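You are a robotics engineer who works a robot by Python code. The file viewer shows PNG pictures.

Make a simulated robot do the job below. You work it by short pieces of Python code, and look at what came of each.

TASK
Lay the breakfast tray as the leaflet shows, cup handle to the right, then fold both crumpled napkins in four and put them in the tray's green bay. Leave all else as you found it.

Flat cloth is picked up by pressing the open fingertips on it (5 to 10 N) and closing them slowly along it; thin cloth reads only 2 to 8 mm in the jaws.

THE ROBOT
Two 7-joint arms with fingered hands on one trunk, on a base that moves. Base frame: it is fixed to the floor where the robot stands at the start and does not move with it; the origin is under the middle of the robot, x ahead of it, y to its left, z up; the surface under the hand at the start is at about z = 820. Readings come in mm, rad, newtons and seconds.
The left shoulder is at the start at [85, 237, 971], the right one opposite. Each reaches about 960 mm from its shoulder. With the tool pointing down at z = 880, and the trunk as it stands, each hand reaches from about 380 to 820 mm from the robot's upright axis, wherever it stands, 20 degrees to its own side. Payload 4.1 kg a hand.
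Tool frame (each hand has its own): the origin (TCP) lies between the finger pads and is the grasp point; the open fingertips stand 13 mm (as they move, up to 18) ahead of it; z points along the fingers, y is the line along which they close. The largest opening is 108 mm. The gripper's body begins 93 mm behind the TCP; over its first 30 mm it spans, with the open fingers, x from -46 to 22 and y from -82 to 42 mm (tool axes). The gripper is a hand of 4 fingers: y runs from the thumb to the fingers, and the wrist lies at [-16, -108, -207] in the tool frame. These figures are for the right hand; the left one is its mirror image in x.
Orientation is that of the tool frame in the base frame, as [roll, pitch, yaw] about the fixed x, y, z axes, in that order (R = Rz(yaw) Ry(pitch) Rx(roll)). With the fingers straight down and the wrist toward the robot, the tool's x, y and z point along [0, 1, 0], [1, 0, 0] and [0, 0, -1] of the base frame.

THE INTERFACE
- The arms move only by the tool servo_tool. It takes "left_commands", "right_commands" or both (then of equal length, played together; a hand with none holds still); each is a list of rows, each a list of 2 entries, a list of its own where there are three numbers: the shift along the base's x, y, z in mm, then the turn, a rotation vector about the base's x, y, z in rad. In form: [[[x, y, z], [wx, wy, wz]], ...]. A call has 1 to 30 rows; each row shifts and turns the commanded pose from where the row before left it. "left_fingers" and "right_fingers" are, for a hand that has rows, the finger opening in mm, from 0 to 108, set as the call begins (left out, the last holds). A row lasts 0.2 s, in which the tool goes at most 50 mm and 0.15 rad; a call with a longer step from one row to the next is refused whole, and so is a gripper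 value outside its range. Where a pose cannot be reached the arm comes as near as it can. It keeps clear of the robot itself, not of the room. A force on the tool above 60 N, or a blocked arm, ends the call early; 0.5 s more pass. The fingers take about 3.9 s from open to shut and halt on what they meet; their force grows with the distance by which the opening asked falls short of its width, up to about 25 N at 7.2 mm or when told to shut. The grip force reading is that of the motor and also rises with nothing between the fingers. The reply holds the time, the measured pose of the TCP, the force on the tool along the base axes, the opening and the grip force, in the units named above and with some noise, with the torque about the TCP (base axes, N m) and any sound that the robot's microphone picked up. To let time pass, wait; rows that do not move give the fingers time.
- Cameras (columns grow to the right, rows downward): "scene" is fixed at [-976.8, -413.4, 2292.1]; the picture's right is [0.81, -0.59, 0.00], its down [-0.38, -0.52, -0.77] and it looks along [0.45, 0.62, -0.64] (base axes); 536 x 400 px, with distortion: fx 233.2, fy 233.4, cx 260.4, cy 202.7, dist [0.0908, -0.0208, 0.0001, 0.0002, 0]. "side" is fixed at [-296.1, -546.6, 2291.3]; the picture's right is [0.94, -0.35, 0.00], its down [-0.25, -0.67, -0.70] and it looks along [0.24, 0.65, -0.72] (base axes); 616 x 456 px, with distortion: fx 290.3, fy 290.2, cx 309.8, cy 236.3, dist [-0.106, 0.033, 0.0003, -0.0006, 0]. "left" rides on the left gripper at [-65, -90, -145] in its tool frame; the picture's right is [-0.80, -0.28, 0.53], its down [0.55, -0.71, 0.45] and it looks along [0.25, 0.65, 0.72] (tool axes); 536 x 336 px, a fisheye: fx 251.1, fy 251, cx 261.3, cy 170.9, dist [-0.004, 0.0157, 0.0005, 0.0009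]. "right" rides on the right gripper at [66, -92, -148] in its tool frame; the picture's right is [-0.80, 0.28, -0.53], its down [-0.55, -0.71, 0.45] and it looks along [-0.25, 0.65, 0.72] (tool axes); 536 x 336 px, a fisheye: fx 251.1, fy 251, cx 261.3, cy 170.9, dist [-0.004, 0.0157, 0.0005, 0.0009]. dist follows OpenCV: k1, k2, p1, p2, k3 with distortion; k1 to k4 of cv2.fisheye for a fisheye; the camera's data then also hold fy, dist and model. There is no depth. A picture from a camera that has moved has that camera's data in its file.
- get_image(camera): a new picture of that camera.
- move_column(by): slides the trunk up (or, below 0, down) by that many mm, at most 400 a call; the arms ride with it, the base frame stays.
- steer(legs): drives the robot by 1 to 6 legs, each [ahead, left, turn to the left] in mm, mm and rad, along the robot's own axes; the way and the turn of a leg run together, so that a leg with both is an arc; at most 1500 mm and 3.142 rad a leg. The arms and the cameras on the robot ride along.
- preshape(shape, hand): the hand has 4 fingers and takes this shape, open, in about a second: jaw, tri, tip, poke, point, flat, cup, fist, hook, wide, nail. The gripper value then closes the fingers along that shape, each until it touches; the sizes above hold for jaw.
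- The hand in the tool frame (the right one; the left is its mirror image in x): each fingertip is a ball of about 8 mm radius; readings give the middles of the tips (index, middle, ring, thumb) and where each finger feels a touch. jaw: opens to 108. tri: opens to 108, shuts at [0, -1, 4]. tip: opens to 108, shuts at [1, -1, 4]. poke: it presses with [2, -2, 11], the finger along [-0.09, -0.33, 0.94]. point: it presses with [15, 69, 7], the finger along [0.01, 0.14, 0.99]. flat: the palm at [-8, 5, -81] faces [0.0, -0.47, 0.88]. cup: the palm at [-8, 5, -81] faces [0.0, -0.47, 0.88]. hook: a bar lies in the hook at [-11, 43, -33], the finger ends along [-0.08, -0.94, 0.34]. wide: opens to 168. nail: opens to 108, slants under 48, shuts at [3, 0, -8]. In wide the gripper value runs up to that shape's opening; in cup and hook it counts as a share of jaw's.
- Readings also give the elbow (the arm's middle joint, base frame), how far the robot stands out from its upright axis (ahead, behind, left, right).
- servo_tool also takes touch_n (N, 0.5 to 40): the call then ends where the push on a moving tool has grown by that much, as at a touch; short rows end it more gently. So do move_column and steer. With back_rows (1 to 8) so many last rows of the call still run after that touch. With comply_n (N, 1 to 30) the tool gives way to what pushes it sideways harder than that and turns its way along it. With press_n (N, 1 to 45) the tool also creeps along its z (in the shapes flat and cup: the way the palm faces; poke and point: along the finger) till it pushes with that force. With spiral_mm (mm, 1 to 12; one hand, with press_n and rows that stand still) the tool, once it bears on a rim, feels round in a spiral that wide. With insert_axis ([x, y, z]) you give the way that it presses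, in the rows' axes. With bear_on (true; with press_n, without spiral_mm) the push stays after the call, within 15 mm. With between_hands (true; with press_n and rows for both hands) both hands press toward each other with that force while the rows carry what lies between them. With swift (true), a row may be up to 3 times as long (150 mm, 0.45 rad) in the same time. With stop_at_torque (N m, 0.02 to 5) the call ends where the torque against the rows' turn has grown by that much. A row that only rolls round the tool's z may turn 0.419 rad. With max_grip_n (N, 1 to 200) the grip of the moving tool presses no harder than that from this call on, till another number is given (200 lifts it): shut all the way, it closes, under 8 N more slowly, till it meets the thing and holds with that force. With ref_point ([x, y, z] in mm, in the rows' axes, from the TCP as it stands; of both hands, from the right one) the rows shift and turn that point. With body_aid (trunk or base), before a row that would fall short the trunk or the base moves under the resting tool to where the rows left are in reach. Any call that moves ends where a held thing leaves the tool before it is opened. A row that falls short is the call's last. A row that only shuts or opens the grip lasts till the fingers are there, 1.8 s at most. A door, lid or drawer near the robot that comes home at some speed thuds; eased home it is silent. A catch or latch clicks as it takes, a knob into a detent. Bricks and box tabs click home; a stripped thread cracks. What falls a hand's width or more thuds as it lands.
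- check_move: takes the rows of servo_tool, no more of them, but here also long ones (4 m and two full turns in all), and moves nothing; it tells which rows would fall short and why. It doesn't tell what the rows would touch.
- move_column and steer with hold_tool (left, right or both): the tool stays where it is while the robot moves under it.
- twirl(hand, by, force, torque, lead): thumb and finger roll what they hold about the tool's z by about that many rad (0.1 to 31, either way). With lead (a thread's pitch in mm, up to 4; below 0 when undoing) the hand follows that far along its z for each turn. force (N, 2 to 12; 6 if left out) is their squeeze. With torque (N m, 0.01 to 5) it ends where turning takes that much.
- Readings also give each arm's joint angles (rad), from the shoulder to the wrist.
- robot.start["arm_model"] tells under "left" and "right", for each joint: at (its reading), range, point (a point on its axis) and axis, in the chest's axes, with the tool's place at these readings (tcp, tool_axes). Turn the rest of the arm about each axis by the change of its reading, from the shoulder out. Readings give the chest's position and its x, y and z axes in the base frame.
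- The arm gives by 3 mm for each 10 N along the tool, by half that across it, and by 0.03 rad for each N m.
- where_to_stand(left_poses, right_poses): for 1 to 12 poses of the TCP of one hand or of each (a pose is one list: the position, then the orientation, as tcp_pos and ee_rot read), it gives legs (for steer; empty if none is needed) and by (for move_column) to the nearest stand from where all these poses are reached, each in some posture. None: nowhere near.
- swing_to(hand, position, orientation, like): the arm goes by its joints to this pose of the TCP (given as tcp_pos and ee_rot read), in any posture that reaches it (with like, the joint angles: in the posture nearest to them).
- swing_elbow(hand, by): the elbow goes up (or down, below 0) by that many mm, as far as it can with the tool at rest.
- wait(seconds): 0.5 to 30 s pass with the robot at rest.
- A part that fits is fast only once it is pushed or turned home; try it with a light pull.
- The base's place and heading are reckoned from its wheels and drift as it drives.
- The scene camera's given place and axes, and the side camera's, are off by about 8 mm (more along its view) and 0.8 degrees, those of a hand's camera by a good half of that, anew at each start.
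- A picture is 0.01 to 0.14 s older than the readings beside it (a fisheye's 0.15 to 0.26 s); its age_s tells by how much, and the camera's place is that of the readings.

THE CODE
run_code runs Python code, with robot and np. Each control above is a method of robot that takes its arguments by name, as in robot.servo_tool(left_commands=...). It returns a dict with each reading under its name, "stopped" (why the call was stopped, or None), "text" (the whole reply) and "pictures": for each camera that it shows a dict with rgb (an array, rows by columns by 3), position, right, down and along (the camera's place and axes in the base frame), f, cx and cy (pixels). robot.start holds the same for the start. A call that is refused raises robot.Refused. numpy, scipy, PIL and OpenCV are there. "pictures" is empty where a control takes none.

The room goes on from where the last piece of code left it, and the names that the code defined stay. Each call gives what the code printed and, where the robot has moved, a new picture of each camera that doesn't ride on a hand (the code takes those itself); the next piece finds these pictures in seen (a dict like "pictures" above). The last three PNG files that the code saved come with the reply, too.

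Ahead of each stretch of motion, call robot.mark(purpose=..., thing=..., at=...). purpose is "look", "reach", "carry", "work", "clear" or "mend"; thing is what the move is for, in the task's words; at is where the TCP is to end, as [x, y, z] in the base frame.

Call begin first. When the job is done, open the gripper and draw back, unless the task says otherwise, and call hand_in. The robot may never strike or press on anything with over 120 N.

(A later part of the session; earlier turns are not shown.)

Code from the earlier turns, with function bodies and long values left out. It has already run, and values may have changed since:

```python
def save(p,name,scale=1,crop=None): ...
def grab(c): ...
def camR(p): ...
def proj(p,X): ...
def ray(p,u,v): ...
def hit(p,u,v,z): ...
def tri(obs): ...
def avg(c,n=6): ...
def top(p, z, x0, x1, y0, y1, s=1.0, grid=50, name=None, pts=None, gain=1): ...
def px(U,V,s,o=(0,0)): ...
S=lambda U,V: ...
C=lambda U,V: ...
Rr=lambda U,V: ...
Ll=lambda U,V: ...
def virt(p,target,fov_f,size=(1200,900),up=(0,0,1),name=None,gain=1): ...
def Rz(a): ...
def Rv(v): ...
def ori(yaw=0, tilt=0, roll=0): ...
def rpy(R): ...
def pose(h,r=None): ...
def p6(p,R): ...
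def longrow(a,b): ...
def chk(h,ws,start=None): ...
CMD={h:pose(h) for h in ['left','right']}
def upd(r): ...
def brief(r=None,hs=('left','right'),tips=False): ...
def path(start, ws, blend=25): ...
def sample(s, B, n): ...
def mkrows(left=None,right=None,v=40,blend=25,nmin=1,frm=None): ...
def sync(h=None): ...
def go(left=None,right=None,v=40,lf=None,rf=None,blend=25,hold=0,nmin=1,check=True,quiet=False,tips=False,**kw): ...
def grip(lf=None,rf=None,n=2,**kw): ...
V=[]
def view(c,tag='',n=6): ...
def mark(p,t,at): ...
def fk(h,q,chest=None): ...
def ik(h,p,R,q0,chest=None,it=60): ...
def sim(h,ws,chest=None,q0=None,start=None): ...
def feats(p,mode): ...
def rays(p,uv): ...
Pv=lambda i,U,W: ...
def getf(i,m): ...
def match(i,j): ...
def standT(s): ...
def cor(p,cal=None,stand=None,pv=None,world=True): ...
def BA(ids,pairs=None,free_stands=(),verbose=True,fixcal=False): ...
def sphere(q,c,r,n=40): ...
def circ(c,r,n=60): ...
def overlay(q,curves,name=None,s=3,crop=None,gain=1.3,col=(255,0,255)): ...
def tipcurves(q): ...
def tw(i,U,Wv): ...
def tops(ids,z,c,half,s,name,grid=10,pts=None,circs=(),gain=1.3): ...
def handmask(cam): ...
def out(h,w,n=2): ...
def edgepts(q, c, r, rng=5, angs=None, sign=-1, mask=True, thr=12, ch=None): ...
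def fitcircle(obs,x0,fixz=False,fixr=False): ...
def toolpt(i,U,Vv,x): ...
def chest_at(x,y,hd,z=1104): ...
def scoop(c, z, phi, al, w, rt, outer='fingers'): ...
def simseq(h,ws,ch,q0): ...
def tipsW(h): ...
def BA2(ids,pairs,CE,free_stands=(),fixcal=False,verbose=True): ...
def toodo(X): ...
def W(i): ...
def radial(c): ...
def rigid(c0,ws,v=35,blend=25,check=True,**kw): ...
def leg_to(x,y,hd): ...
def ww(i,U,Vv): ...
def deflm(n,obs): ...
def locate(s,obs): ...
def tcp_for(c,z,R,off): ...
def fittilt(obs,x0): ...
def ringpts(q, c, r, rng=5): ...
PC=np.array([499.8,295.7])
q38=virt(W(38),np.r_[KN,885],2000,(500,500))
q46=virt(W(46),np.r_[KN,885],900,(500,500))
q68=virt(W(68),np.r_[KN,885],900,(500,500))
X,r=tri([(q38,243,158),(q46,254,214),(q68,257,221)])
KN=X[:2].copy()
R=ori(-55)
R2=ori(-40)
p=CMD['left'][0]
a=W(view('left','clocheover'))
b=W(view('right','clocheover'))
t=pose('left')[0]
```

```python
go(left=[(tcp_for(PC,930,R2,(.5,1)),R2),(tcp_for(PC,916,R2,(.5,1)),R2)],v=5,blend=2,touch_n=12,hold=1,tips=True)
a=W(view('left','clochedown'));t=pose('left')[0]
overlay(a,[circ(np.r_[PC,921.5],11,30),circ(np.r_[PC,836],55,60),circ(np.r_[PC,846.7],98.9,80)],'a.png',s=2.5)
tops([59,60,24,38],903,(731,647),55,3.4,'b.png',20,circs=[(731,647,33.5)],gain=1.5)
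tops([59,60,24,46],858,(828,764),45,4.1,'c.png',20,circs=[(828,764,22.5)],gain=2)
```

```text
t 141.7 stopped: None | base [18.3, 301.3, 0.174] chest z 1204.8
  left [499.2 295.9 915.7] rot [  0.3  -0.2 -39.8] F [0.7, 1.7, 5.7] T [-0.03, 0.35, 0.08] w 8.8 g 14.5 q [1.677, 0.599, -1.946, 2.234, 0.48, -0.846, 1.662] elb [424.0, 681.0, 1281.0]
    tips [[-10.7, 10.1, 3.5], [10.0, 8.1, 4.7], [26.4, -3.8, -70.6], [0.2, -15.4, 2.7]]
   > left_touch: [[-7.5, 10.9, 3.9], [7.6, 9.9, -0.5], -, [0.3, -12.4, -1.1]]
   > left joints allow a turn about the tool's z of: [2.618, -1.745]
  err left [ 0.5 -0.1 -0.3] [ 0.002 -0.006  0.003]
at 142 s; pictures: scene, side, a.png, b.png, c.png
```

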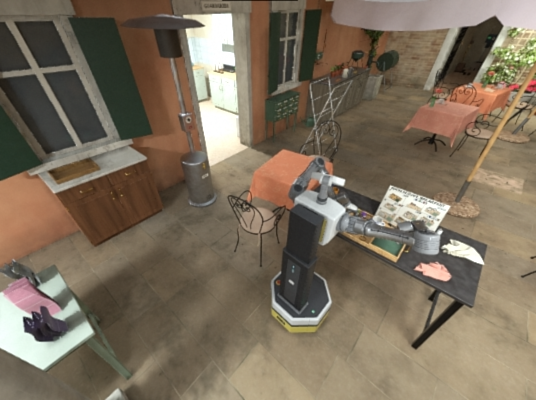

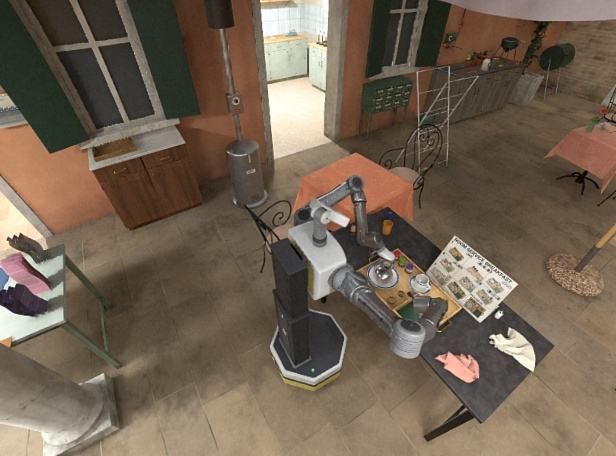

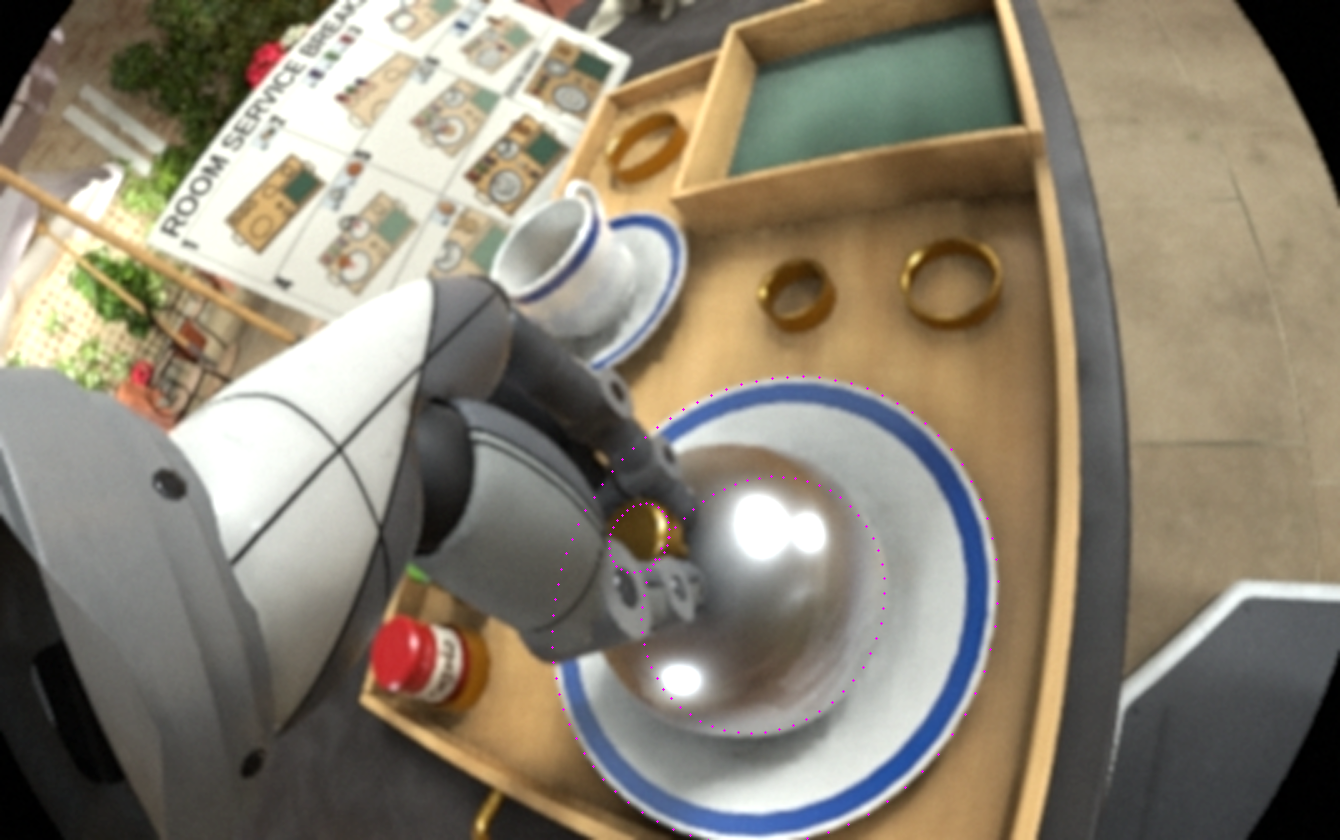

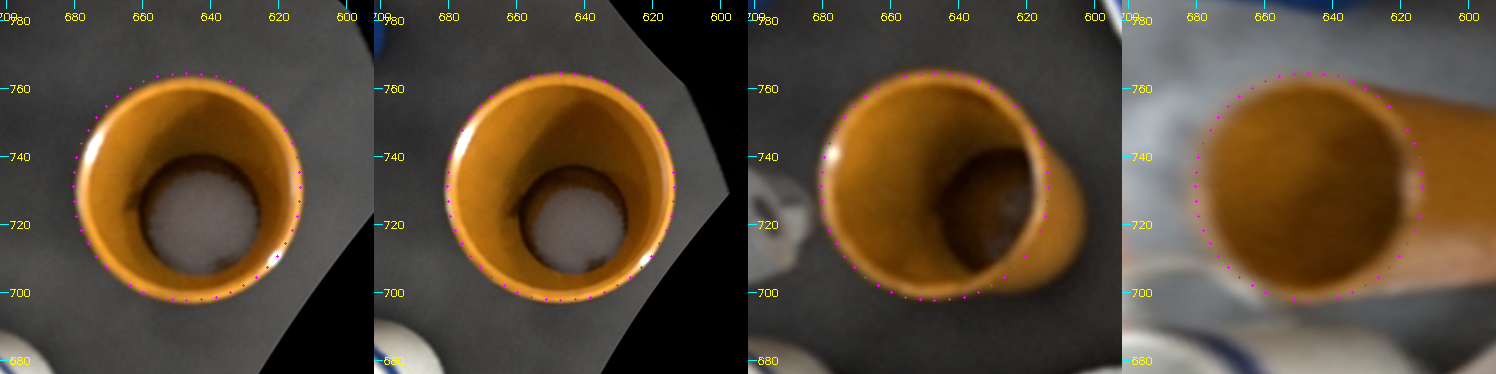

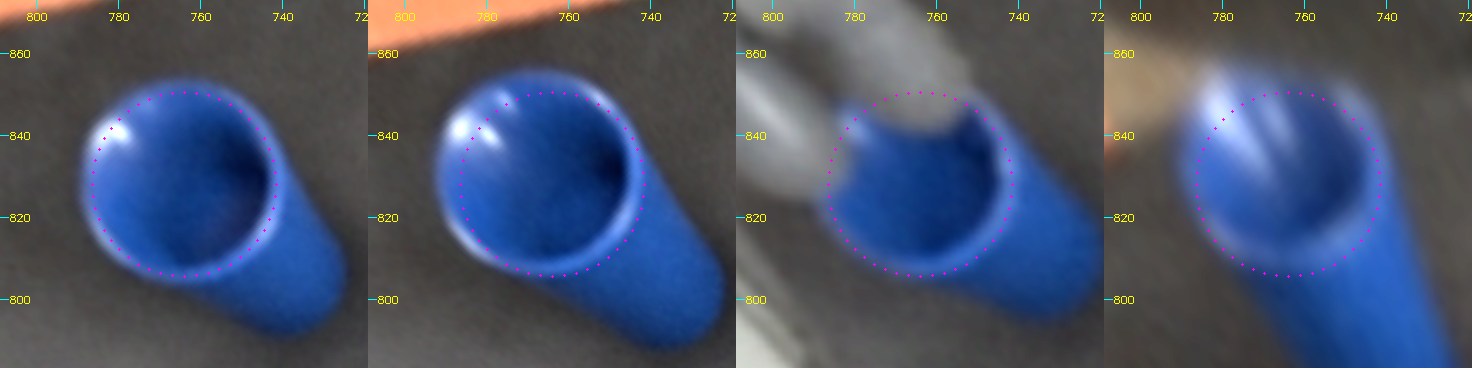

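```python
ob=[(W(i),edgepts(W(i),[826,762,862],24,7,thr=8,ch=[-.5,-.3,1],angs=np.arange(-60,150,4))) for i in (59,60,24,38,46)];print('eggcup',[len(e) for q,e in ob],fitcircle(ob,[826,762,862,24]))
ob=[(W(i),edgepts(W(i),[731,647,903],33.5,4,thr=8,ch=[1,0,-.5],angs=np.arange(0,360,4) if i>50 else np.arange(10,190,4))) for i in (59,60,24,38)];print('glass',[len(e) for q,e in ob],fitcircle(ob,[731,647,903,33.5]))
EC=fitcircle([(W(i),edgepts(W(i),[826,762,862],24,7,thr=8,ch=[-.5,-.3,1],angs=np.arange(-60,150,4))) for i in (59,60,24,38,46)],[826,762,862,24])[0]
tops([59,60,24,46],EC[2],EC[:2],45,4.1,'c.png',20,circs=[(EC[0],EC[1],EC[3])],gain=2)
tops([59,60,38,46],820,EC[:2],45,4.1,'b.png',20,circs=[(EC[0],EC[1],18)],gain=2)
n=len(V)
tops([43,45,47,67,n-1,n-3],841,(463,131),45,5.4,'a.png',10,circs=[(463,131,22.5)])
p=CMD['left'][0]
print(chk('left',[([499,296,975],R2),([700,650,975],ori(5)),([826,762,930],ori(15)),([826,762,856],ori(15))],CMD['left']).split('\n')[0])
print(chk('left',[([499,296,975],R2),([580,300,975],ori(-30)),([463,131,940],ori(-50)),([463,131,866],ori(-50))],CMD['left']).split('\n')[0])
for tl in (0,8,14): print(tl,chk('right',[([620,250,1010],ori(25,tl)),([731,647,960],ori(42,tl)),([731,647,888],ori(42,tl))],CMD['right']).split('\n')[0])
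```

```text
eggcup [53, 53, 3, 1, 0] (array([820.8, 756.2, 871.4,  23.1]), 0.26, 110)
glass [90, 85, 26, 10] (array([729.2, 646.1, 910.6,  31.6]), 0.32, 211)
every row is in reach
every row is in reach
0 right hand would fall short: row 3 (row 3: the arm would meet the other arm; short by 46.0 mm and 0.0 rad; the last pose is in reach with the trunk moved by -50.0 mm; with body_aid the robot looks for a place from which the rows are in reach)
8 every row is in reach
14 every row is in reach
at 142 s; pictures: scene, side, c.png, b.png, a.png
```

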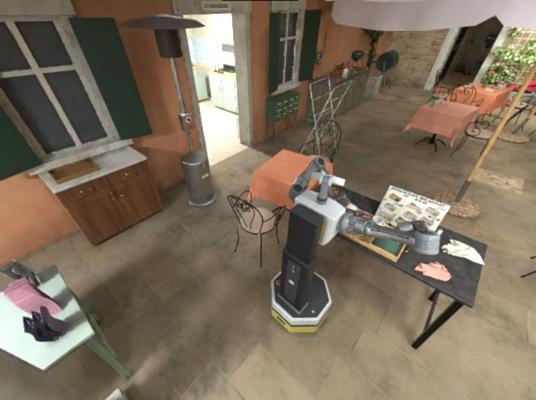

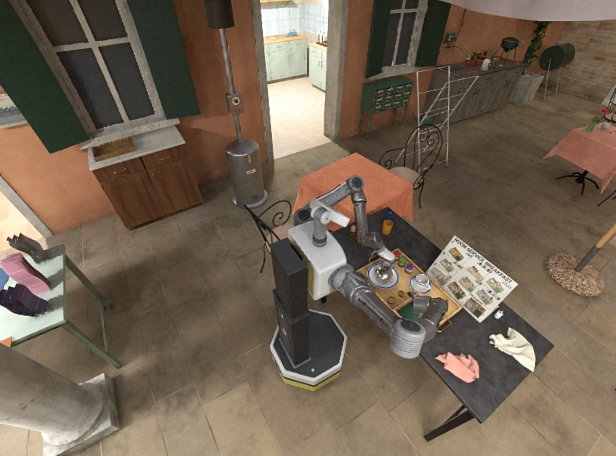

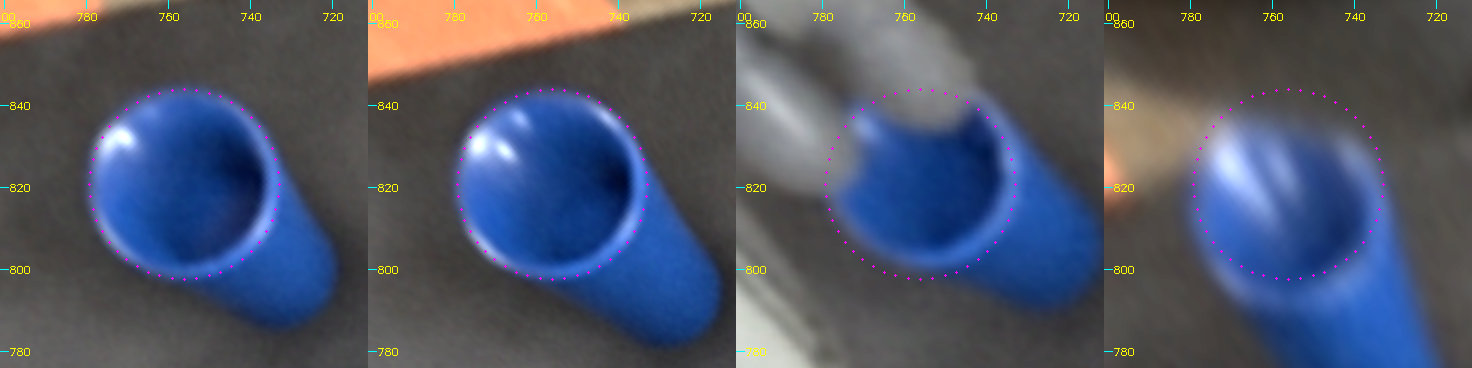

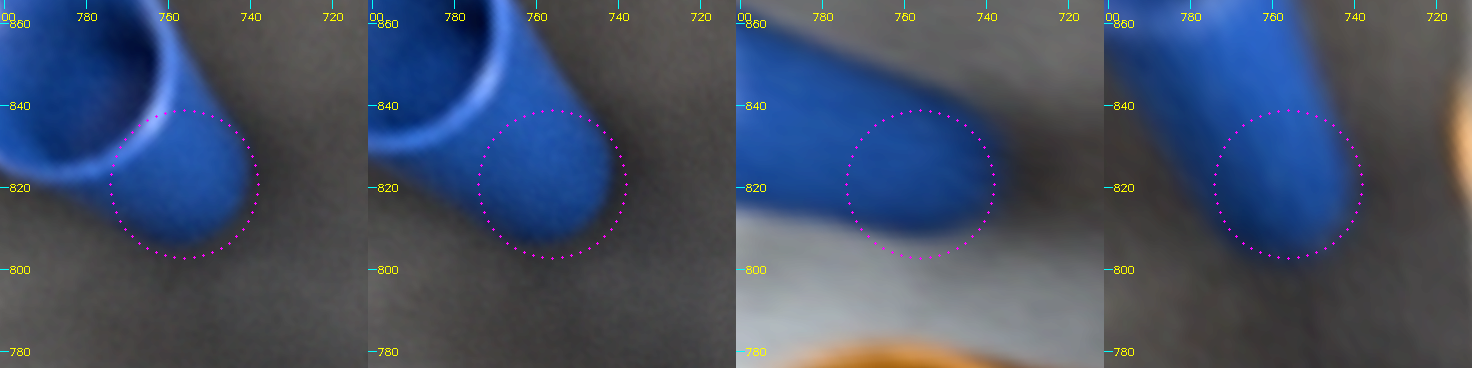

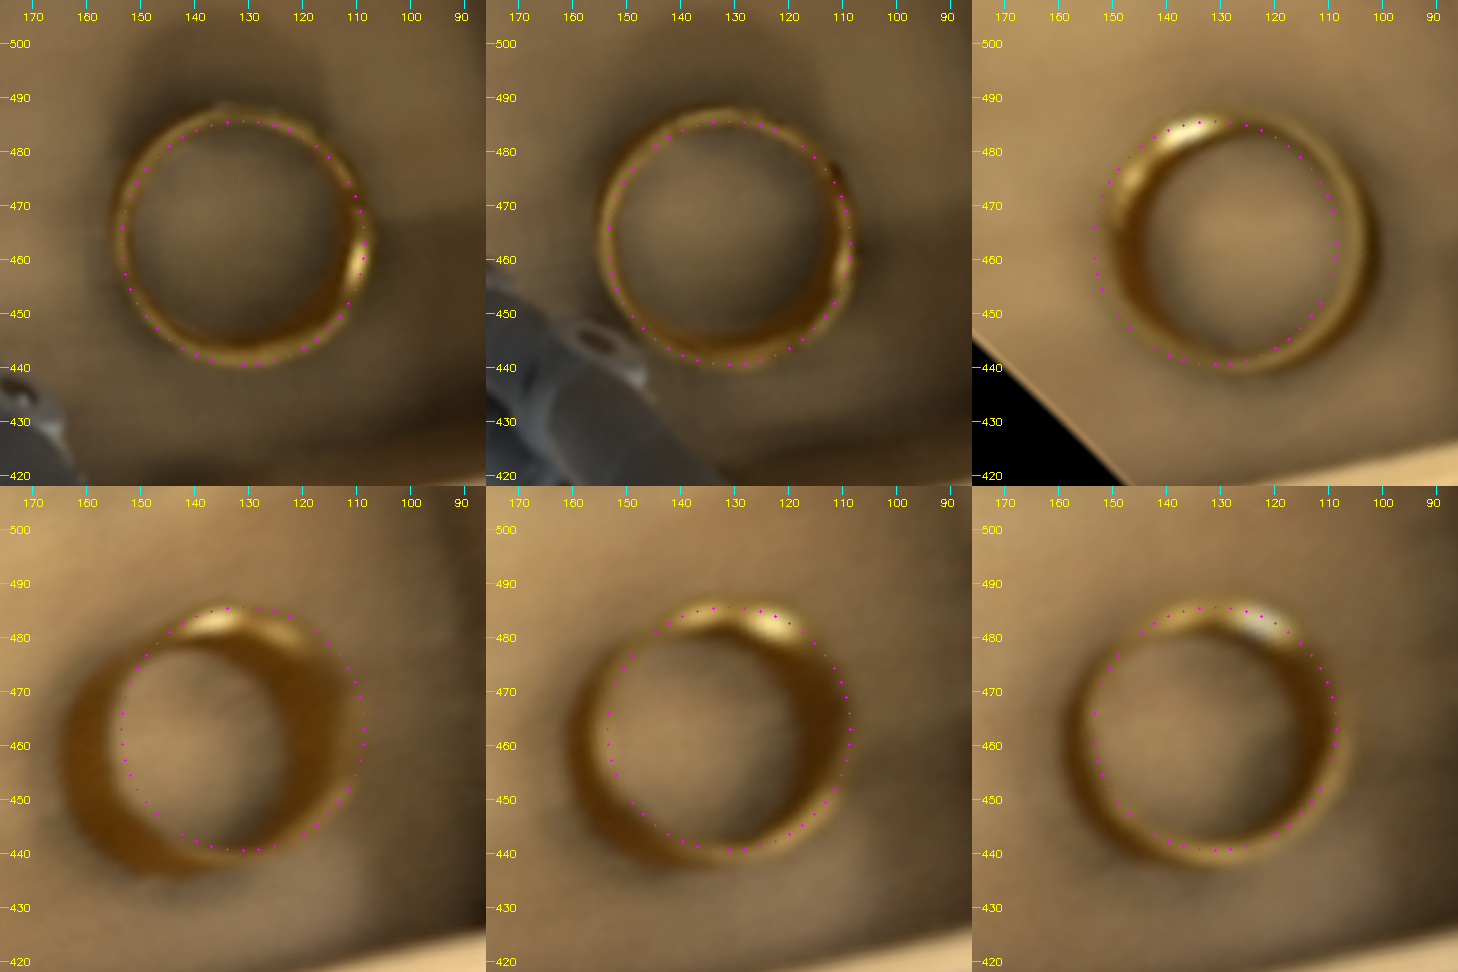

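```python
mark('clear','cloche',[499,296,960])
out('left',40,1)
mark('reach','egg cup',[824,760,857])
R=ori(12)
go(left=[([499,296,965],R2),([700,650,965],ori(0)),([823,759.5,935],R),([823,759.5,895],R)],lf=70,v=45,tips=True)
a=W(view('left','overeggcup'))
ob=[(W(i),edgepts(W(i),[824,759.5,865],24,5,thr=8,ch=[-.5,-.3,1],angs=np.arange(-60,150,4))) for i in (59,60)]+[(a,edgepts(a,[824,759.5,865],24,5,thr=8,ch=[-.5,-.3,1],angs=np.arange(-40,120,4)))]
print([len(e) for q,e in ob]);EC=fitcircle(ob,[824,759.5,865,24]);print(EC);EC=EC[0]
overlay(a,[circ(EC[:3],EC[3],40),circ(np.r_[EC[:2],820],18,40)],'a.png',s=4,crop=(170,90,400,330));
```

```text
t 147.6 stopped: None | base [18.3, 301.3, 0.174] chest z 1205.4
  left [823.9 759.6 892.9] rot [ 0.1  0.2 12. ] F [1.6, 1.1, 2.6] T [-0.1, 0.43, 0.08] w 70.0 g 0.0 q [1.534, 0.744, -2.053, 1.045, 1.494, -0.468, 0.929] elb [396.0, 747.0, 1240.0]
    tips [[-9.4, 42.3, 4.9], [8.3, 42.7, 3.4], [26.8, -7.2, -59.9], [4.3, -43.3, 2.6]]
   > left joints allow a turn about the tool's z of: [0.0, -1.047]
  err left [ 0.9  0.1 -2.1] [ 0.001  0.004 -0.   ]
[53, 53, 14]
(array([821.2, 756.6, 870.8,  23.2]), 0.25, 120)
at 148 s; pictures: scene, side, a.png
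```

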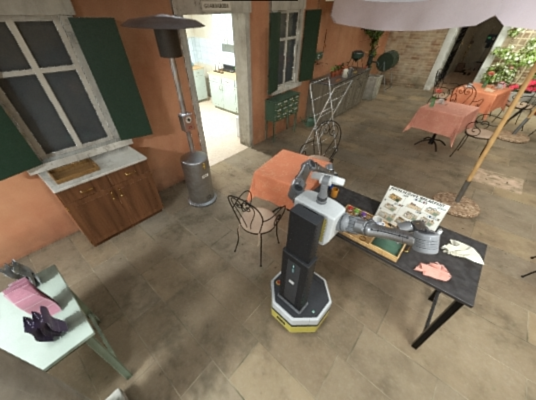

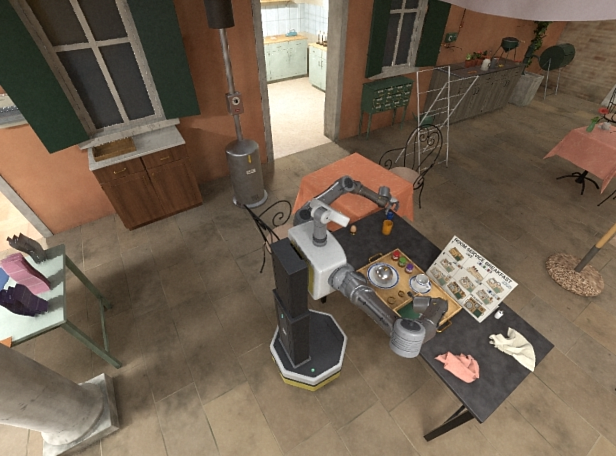

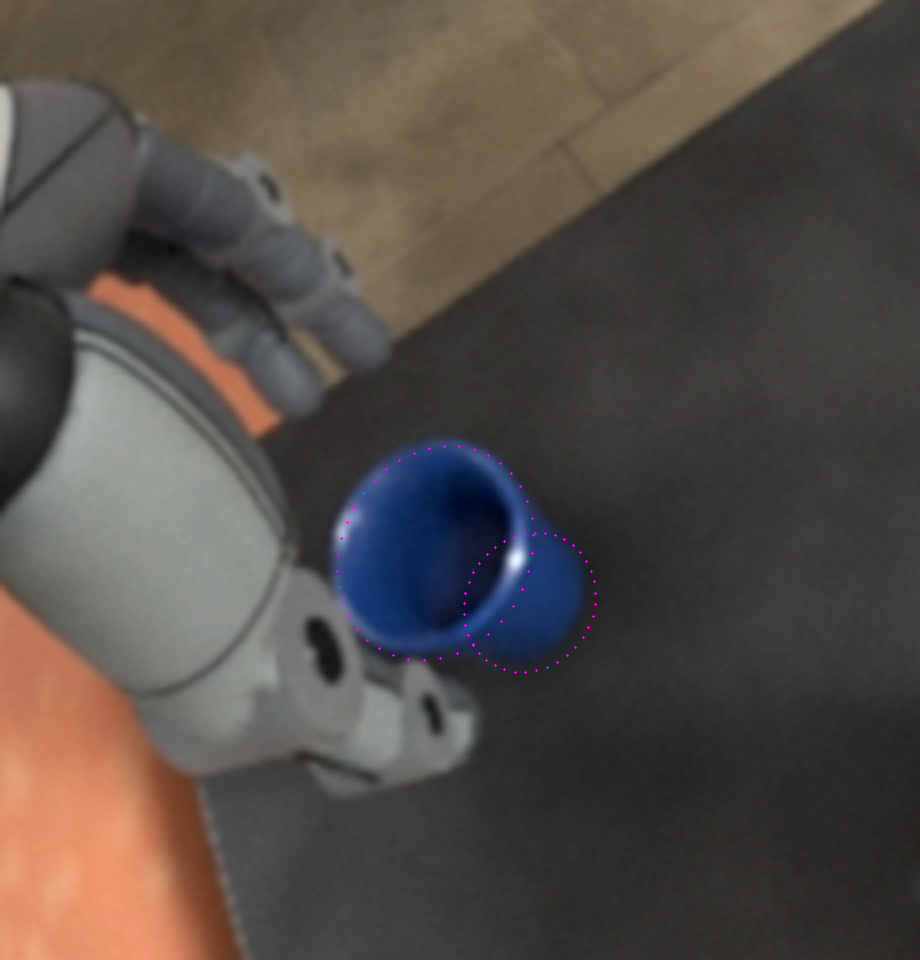

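```python
EC=np.array([822.8,758])
go(left=[(tcp_for(EC,863,R,(.5,1))-[.9,0,0],R)],lf=64,v=15,tips=True)
grip(lf=25,n=1,max_grip_n=10)
zg=pose('left')[0][2]
ER=np.array([462.5,130.5]);R2=ori(-55)
mark('carry','egg cup',np.r_[ER,zg+10])
p=CMD['left'][0]
go(left=[(p+[-5,3,105],R),([640,480,985],ori(-15)),([520,200,985],ori(-50)),(tcp_for(ER,945,R2,(.5,1)),R2),(tcp_for(ER,893,R2,(.5,1)),R2)],v=42,blend=20,tips=True)
a=W(view('left','eggcupover'));b=W(view('right','eggcupover'));t,Rt=pose('left');c=t+Rt@[.5,1,0];dz=t[2]-zg
overlay(a,[circ(np.r_[c[:2],870+dz],23.5,40),circ(np.r_[c[:2],820+dz],16,40),circ(np.r_[ER,839],22.5,40)],'a.png',s=8,crop=(225,165,335,275),gain=1.6)
overlay(b,[circ(np.r_[c[:2],870+dz],23.5,40),circ(np.r_[c[:2],820+dz],16,40),circ(np.r_[ER,839],22.5,40)],'b.png',s=8,crop=(0,120,110,230),gain=1.6);
```

```text
t 149.1 stopped: None | base [18.3, 301.3, 0.174] chest z 1206.6
  left [822.  757.8 861.4] rot [ 0.1  0.2 12. ] F [-0.4, 1.8, 2.3] T [-0.17, 0.22, -0.03] w 63.6 g 0.0 q [1.491, 0.707, -2.08, 1.009, 1.466, -0.421, 0.97] elb [400.0, 740.0, 1221.0]
    tips [[-9.7, 40.3, 4.5], [9.3, 39.5, 4.1], [27.2, -7.4, -60.0], [4.6, -40.1, 3.4]]
   > left joints allow a turn about the tool's z of: [0.0, -0.873]
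  err left [ 1.   0.5 -1.6] [ 0.001  0.004 -0.   ]
t 150.6 stopped: None | base [18.3, 301.3, 0.174] chest z 1206.6
  left [822.1 757.7 861. ] rot [ 0.1  0.2 12. ] F [-1.0, 2.3, 2.0] T [-0.26, 0.09, -0.06] w 38.5 g 10.4 q [1.491, 0.707, -2.08, 1.009, 1.464, -0.419, 0.97] elb [400.0, 740.0, 1221.0]
    tips [[-8.9, 23.8, 3.7], [9.8, 27.8, 4.5], [27.1, -7.8, -65.5], [2.3, -28.0, 3.1]]
   > left_mean force: [-0.65, 2.08, 2.3]
   > left_touch: [[-6.0, 19.3, 2.7], [9.9, 21.5, 3.8], -, [2.9, -22.1, 1.8]]
   > right_mean force: [-0.43, 0.85, -0.08]
   > left joints allow a turn about the tool's z of: [0.0, -0.873]
t 156.6 stopped: None | base [18.3, 301.3, 0.174] chest z 1205.0
  left [462.7 131.5 891. ] rot [  0.3  -0.  -54.7] F [-1.8, 1.8, 2.1] T [-0.14, -0.19, 0.16] w 36.4 g 10.1 q [1.719, 0.202, -1.874, 1.977, 0.585, -0.77, 1.564] elb [451.0, 533.0, 1253.0]
    tips [[-9.9, 23.3, 3.7], [9.0, 26.6, 4.6], [27.0, -4.0, -71.1], [2.3, -28.0, 3.1]]
   > left_touch: [[-7.5, 19.1, 4.6], [8.9, 21.0, 4.4], -, [1.9, -21.5, 2.1]]
   > left joints allow a turn about the tool's z of: [0.873, -1.571]
  err left [ 1.2  0.5 -2. ] [ 0.003 -0.004  0.005]
at 157 s; pictures: scene, side, a.png, b.png
```

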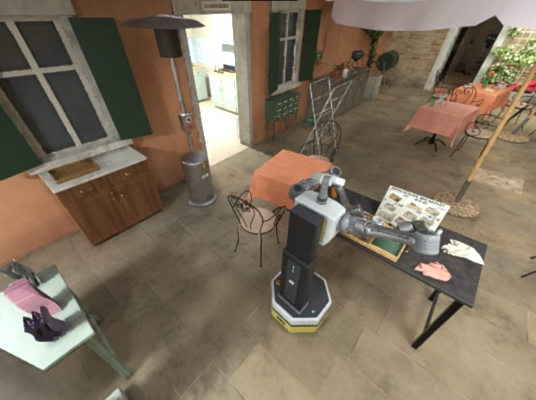

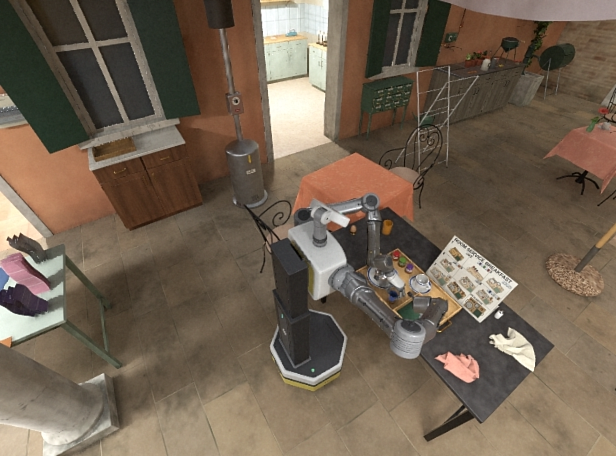

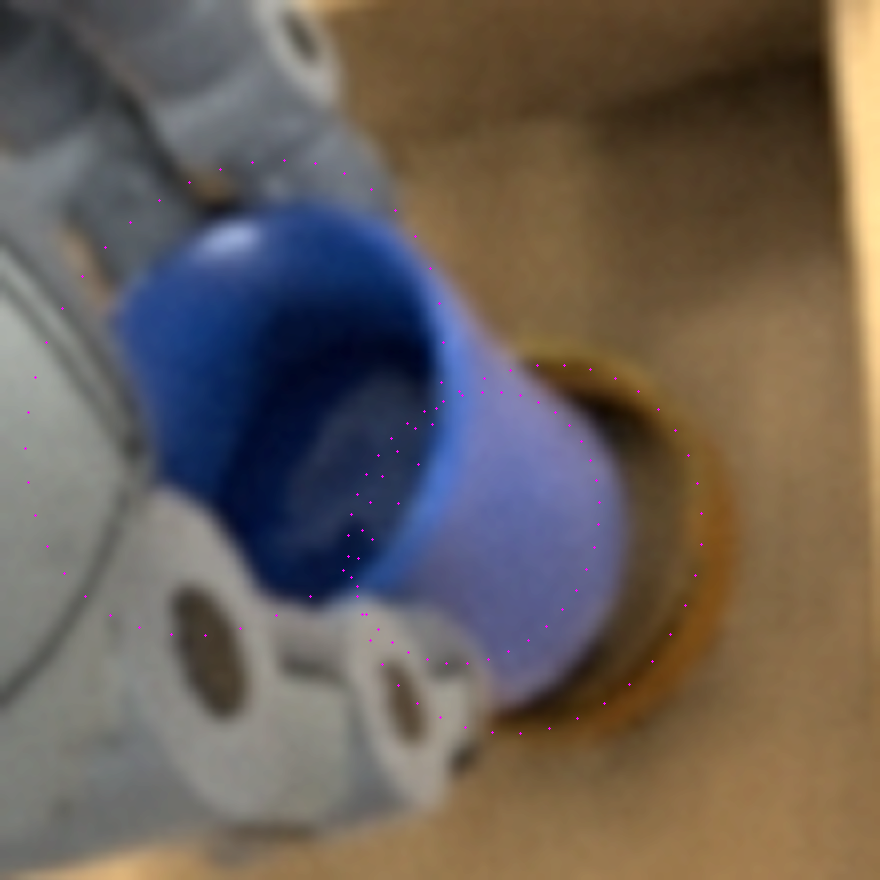

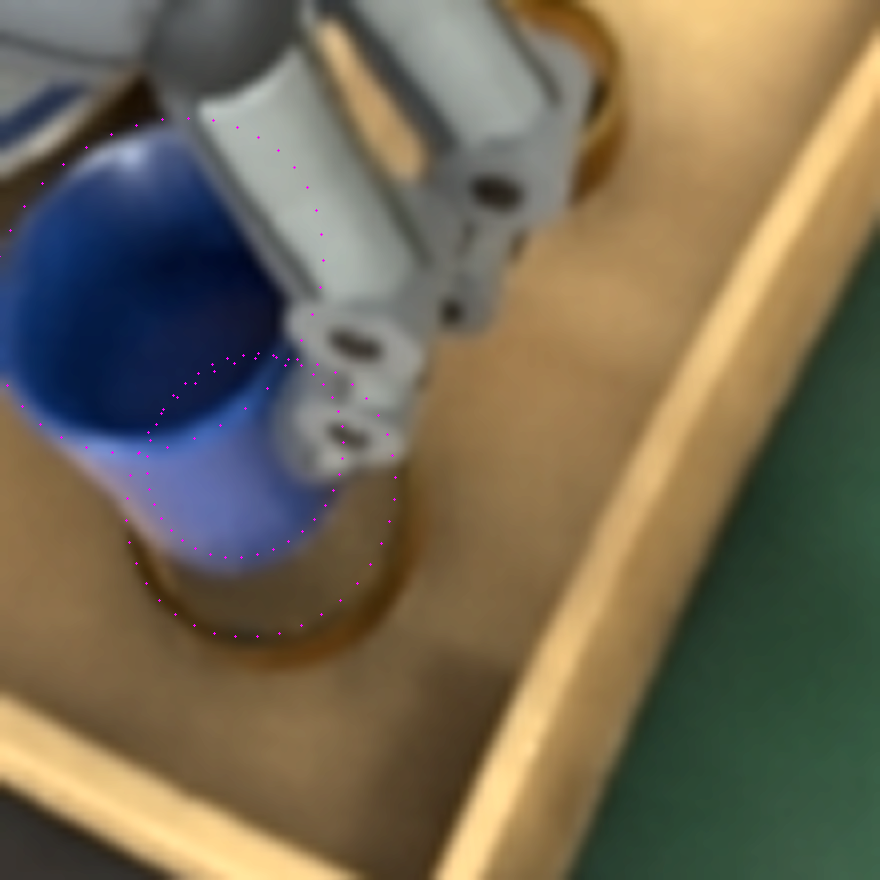

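```python
p=CMD['left'][0]+[-.8,-3,0]
go(left=[([p[0],p[1],888],R2),([p[0],p[1],871.5],R2)],v=5,blend=2,touch_n=12,hold=1,tips=True)
a=W(view('left','eggcupdown'));b=W(view('right','eggcupdown'))
overlay(a,[circ(np.r_[ER,839],22.5,40)],'a.png',s=8,crop=(225,165,335,275),gain=1.6)
overlay(b,[circ(np.r_[ER,839],22.5,40)],'b.png',s=8,crop=(0,120,110,230),gain=1.6);
print('egg',tri([tw(59,508,773),tw(60,422,766),tw(64,434,753),tw(42,133,330),tw(40,216,338)]))
tops([59,60,64,42],853,(505,724),45,4.1,'c.png',10,circs=[(505,724,20)],gain=1.4)
```

```text
t 158.7 stopped: None | base [18.3, 301.3, 0.174] chest z 1205.0
  left [461.3 128.2 870.8] rot [  0.3  -0.1 -54.7] F [1.4, 1.1, 5.5] T [0.04, 0.25, -0.12] w 36.3 g 10.0 q [1.672, 0.176, -1.888, 1.946, 0.548, -0.778, 1.562] elb [452.0, 529.0, 1232.0]
    tips [[-9.9, 23.3, 3.7], [9.0, 26.6, 4.6], [27.0, -4.0, -71.1], [2.3, -28.0, 3.1]]
   > left_touch: [[-7.8, 18.8, 3.7], [8.6, 22.0, 4.2], -, [2.8, -22.6, 1.7]]
   > left joints allow a turn about the tool's z of: [1.047, -1.571]
  err left [ 0.6  0.2 -0.7] [ 0.002 -0.005  0.005]
egg (array([503.89461316, 727.40615978, 846.69110163]), [array([-1.7,  0.3]), array([0.7, 1.1]), array([-0.8,  1. ]), array([1.6, 0. ]), array([-0.7, -0.3])])
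at 159 s; pictures: scene, side, a.png, b.png, c.png
```

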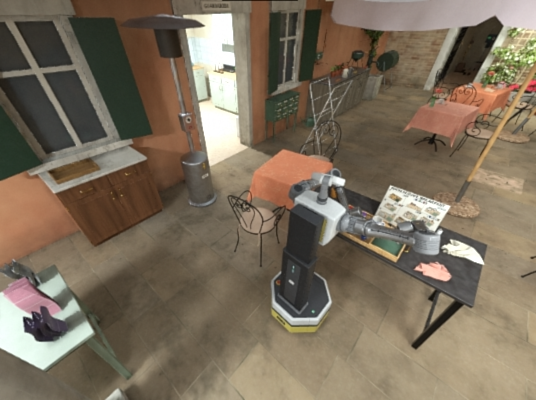

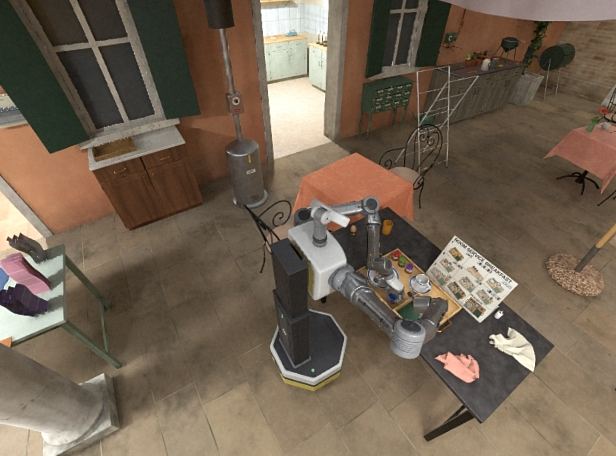

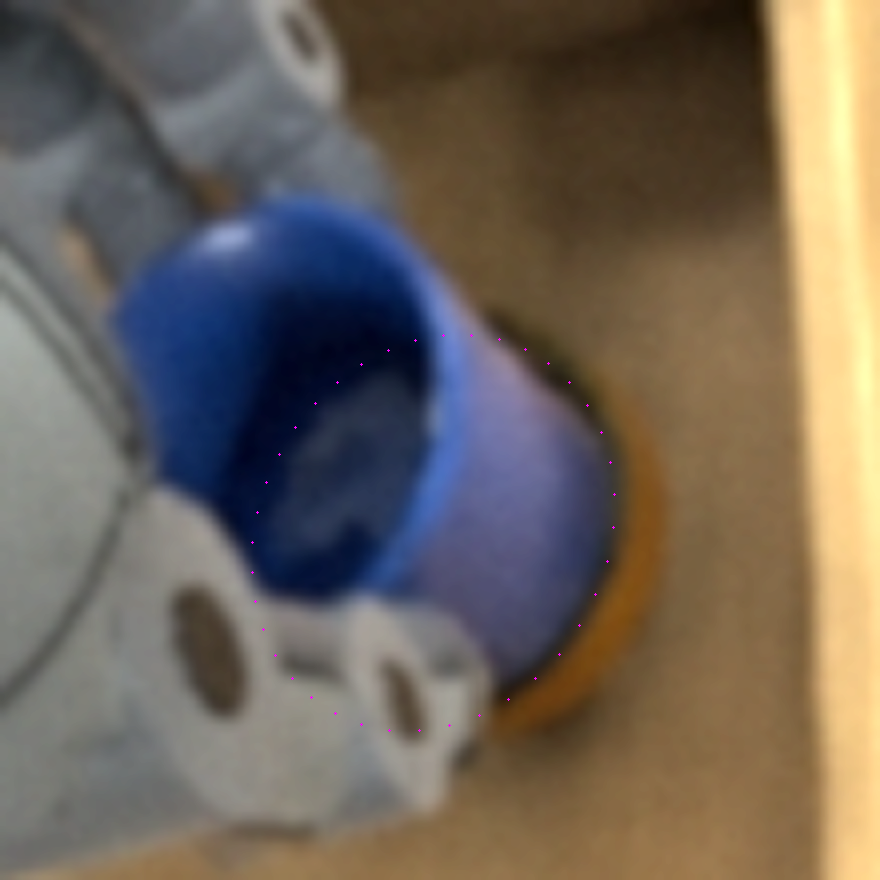

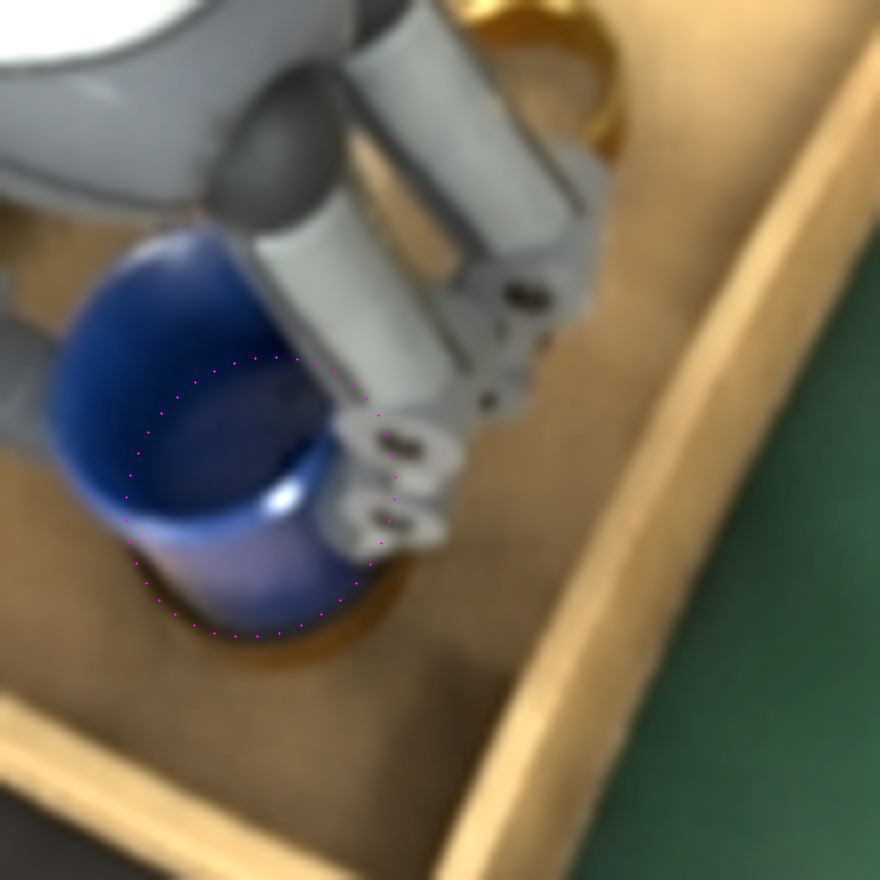

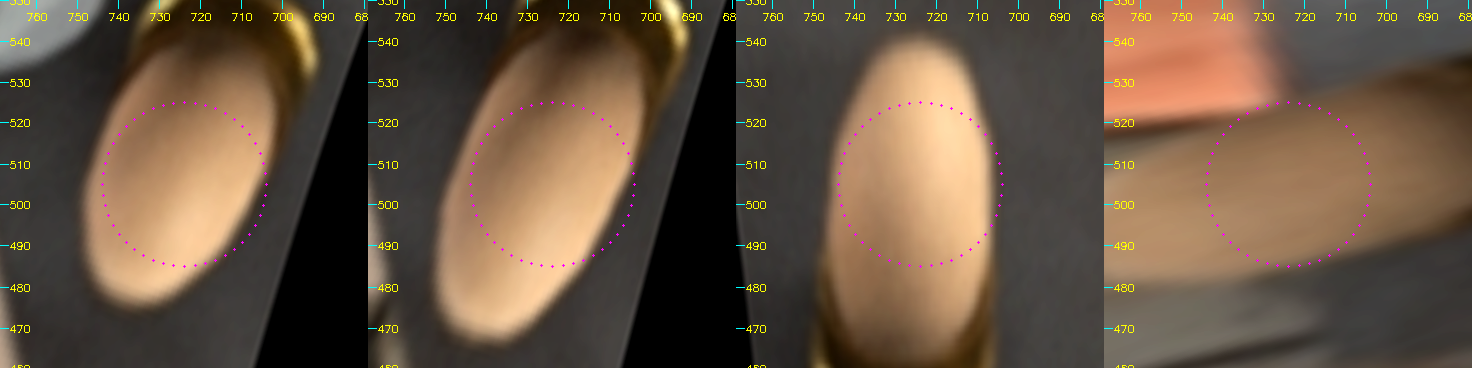

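```python
mark('clear','egg cup',[461,128,940])
out('left',52,1)
p=CMD['left'][0];RE=ori(-30);RG=ori(40,9)
EG=np.array([504,727]);GL=np.array([730,646.3])
mark('reach','glass and egg',np.r_[GL,890])
go(left=[([p[0],p[1],965],R2),([530,300,985],ori(-45)),([510,640,970],RE),([504,727,935],RE),([504,727,905],RE)],
   right=[([520,-90,1000],ori(0,2)),([640,150,1010],ori(22,9)),([725,600,1000],RG),([728,644,945],RG)],lf=62,rf=92,v=42,tips=True)
a=W(view('left','overegg'));b=W(view('right','overglass'))
overlay(a,[sphere(a,np.r_[EG,846],21)],'a.png',s=2.5);overlay(b,[circ(np.r_[GL,906],32.7),circ(np.r_[GL,820],26)],'b.png',s=2.5);
```

```text
t 166.0 stopped: None | base [18.3, 301.3, 0.174] chest z 1207.1
  left [504.6 727.8 903.1] rot [  0.1  -0.1 -29.9] F [-2.0, 2.3, 1.5] T [-0.17, -0.13, 0.01] w 61.9 g 0.1 q [1.51, 1.534, -2.105, 2.168, 0.82, -0.258, 0.737] elb [158.0, 912.0, 1307.0]
    tips [[-8.8, 39.7, 4.0], [9.3, 38.8, 4.4], [27.0, -7.7, -60.6], [4.6, -38.9, 3.0]]
  right [728.7 644.4 945.1] rot [ 0.3 -9.2 39.7] F [-1.6, -0.3, -1.9] T [0.25, -0.3, -0.01] w 93.8 g 0.2 q [1.461, 0.119, -1.15, 0.775, -2.159, 0.82, -2.601] elb [498.0, 234.0, 1171.0]
    tips [[8.9, 53.0, 4.0], [-8.6, 54.0, 3.6], [-27.4, -8.4, -59.7], [-5.7, -53.5, 3.1]]
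   > left joints allow a turn about the tool's z of: [0.175, -2.443]
   > right joints allow a turn about the tool's z of: [0.873, -0.175]
  err left [ 0.6  0.8 -1.9] [ 0.001 -0.002  0.002]
  err right [0.7 0.4 0.1] [ 0.006  0.001 -0.004]
at 166 s; pictures: scene, side, a.png, b.png
```

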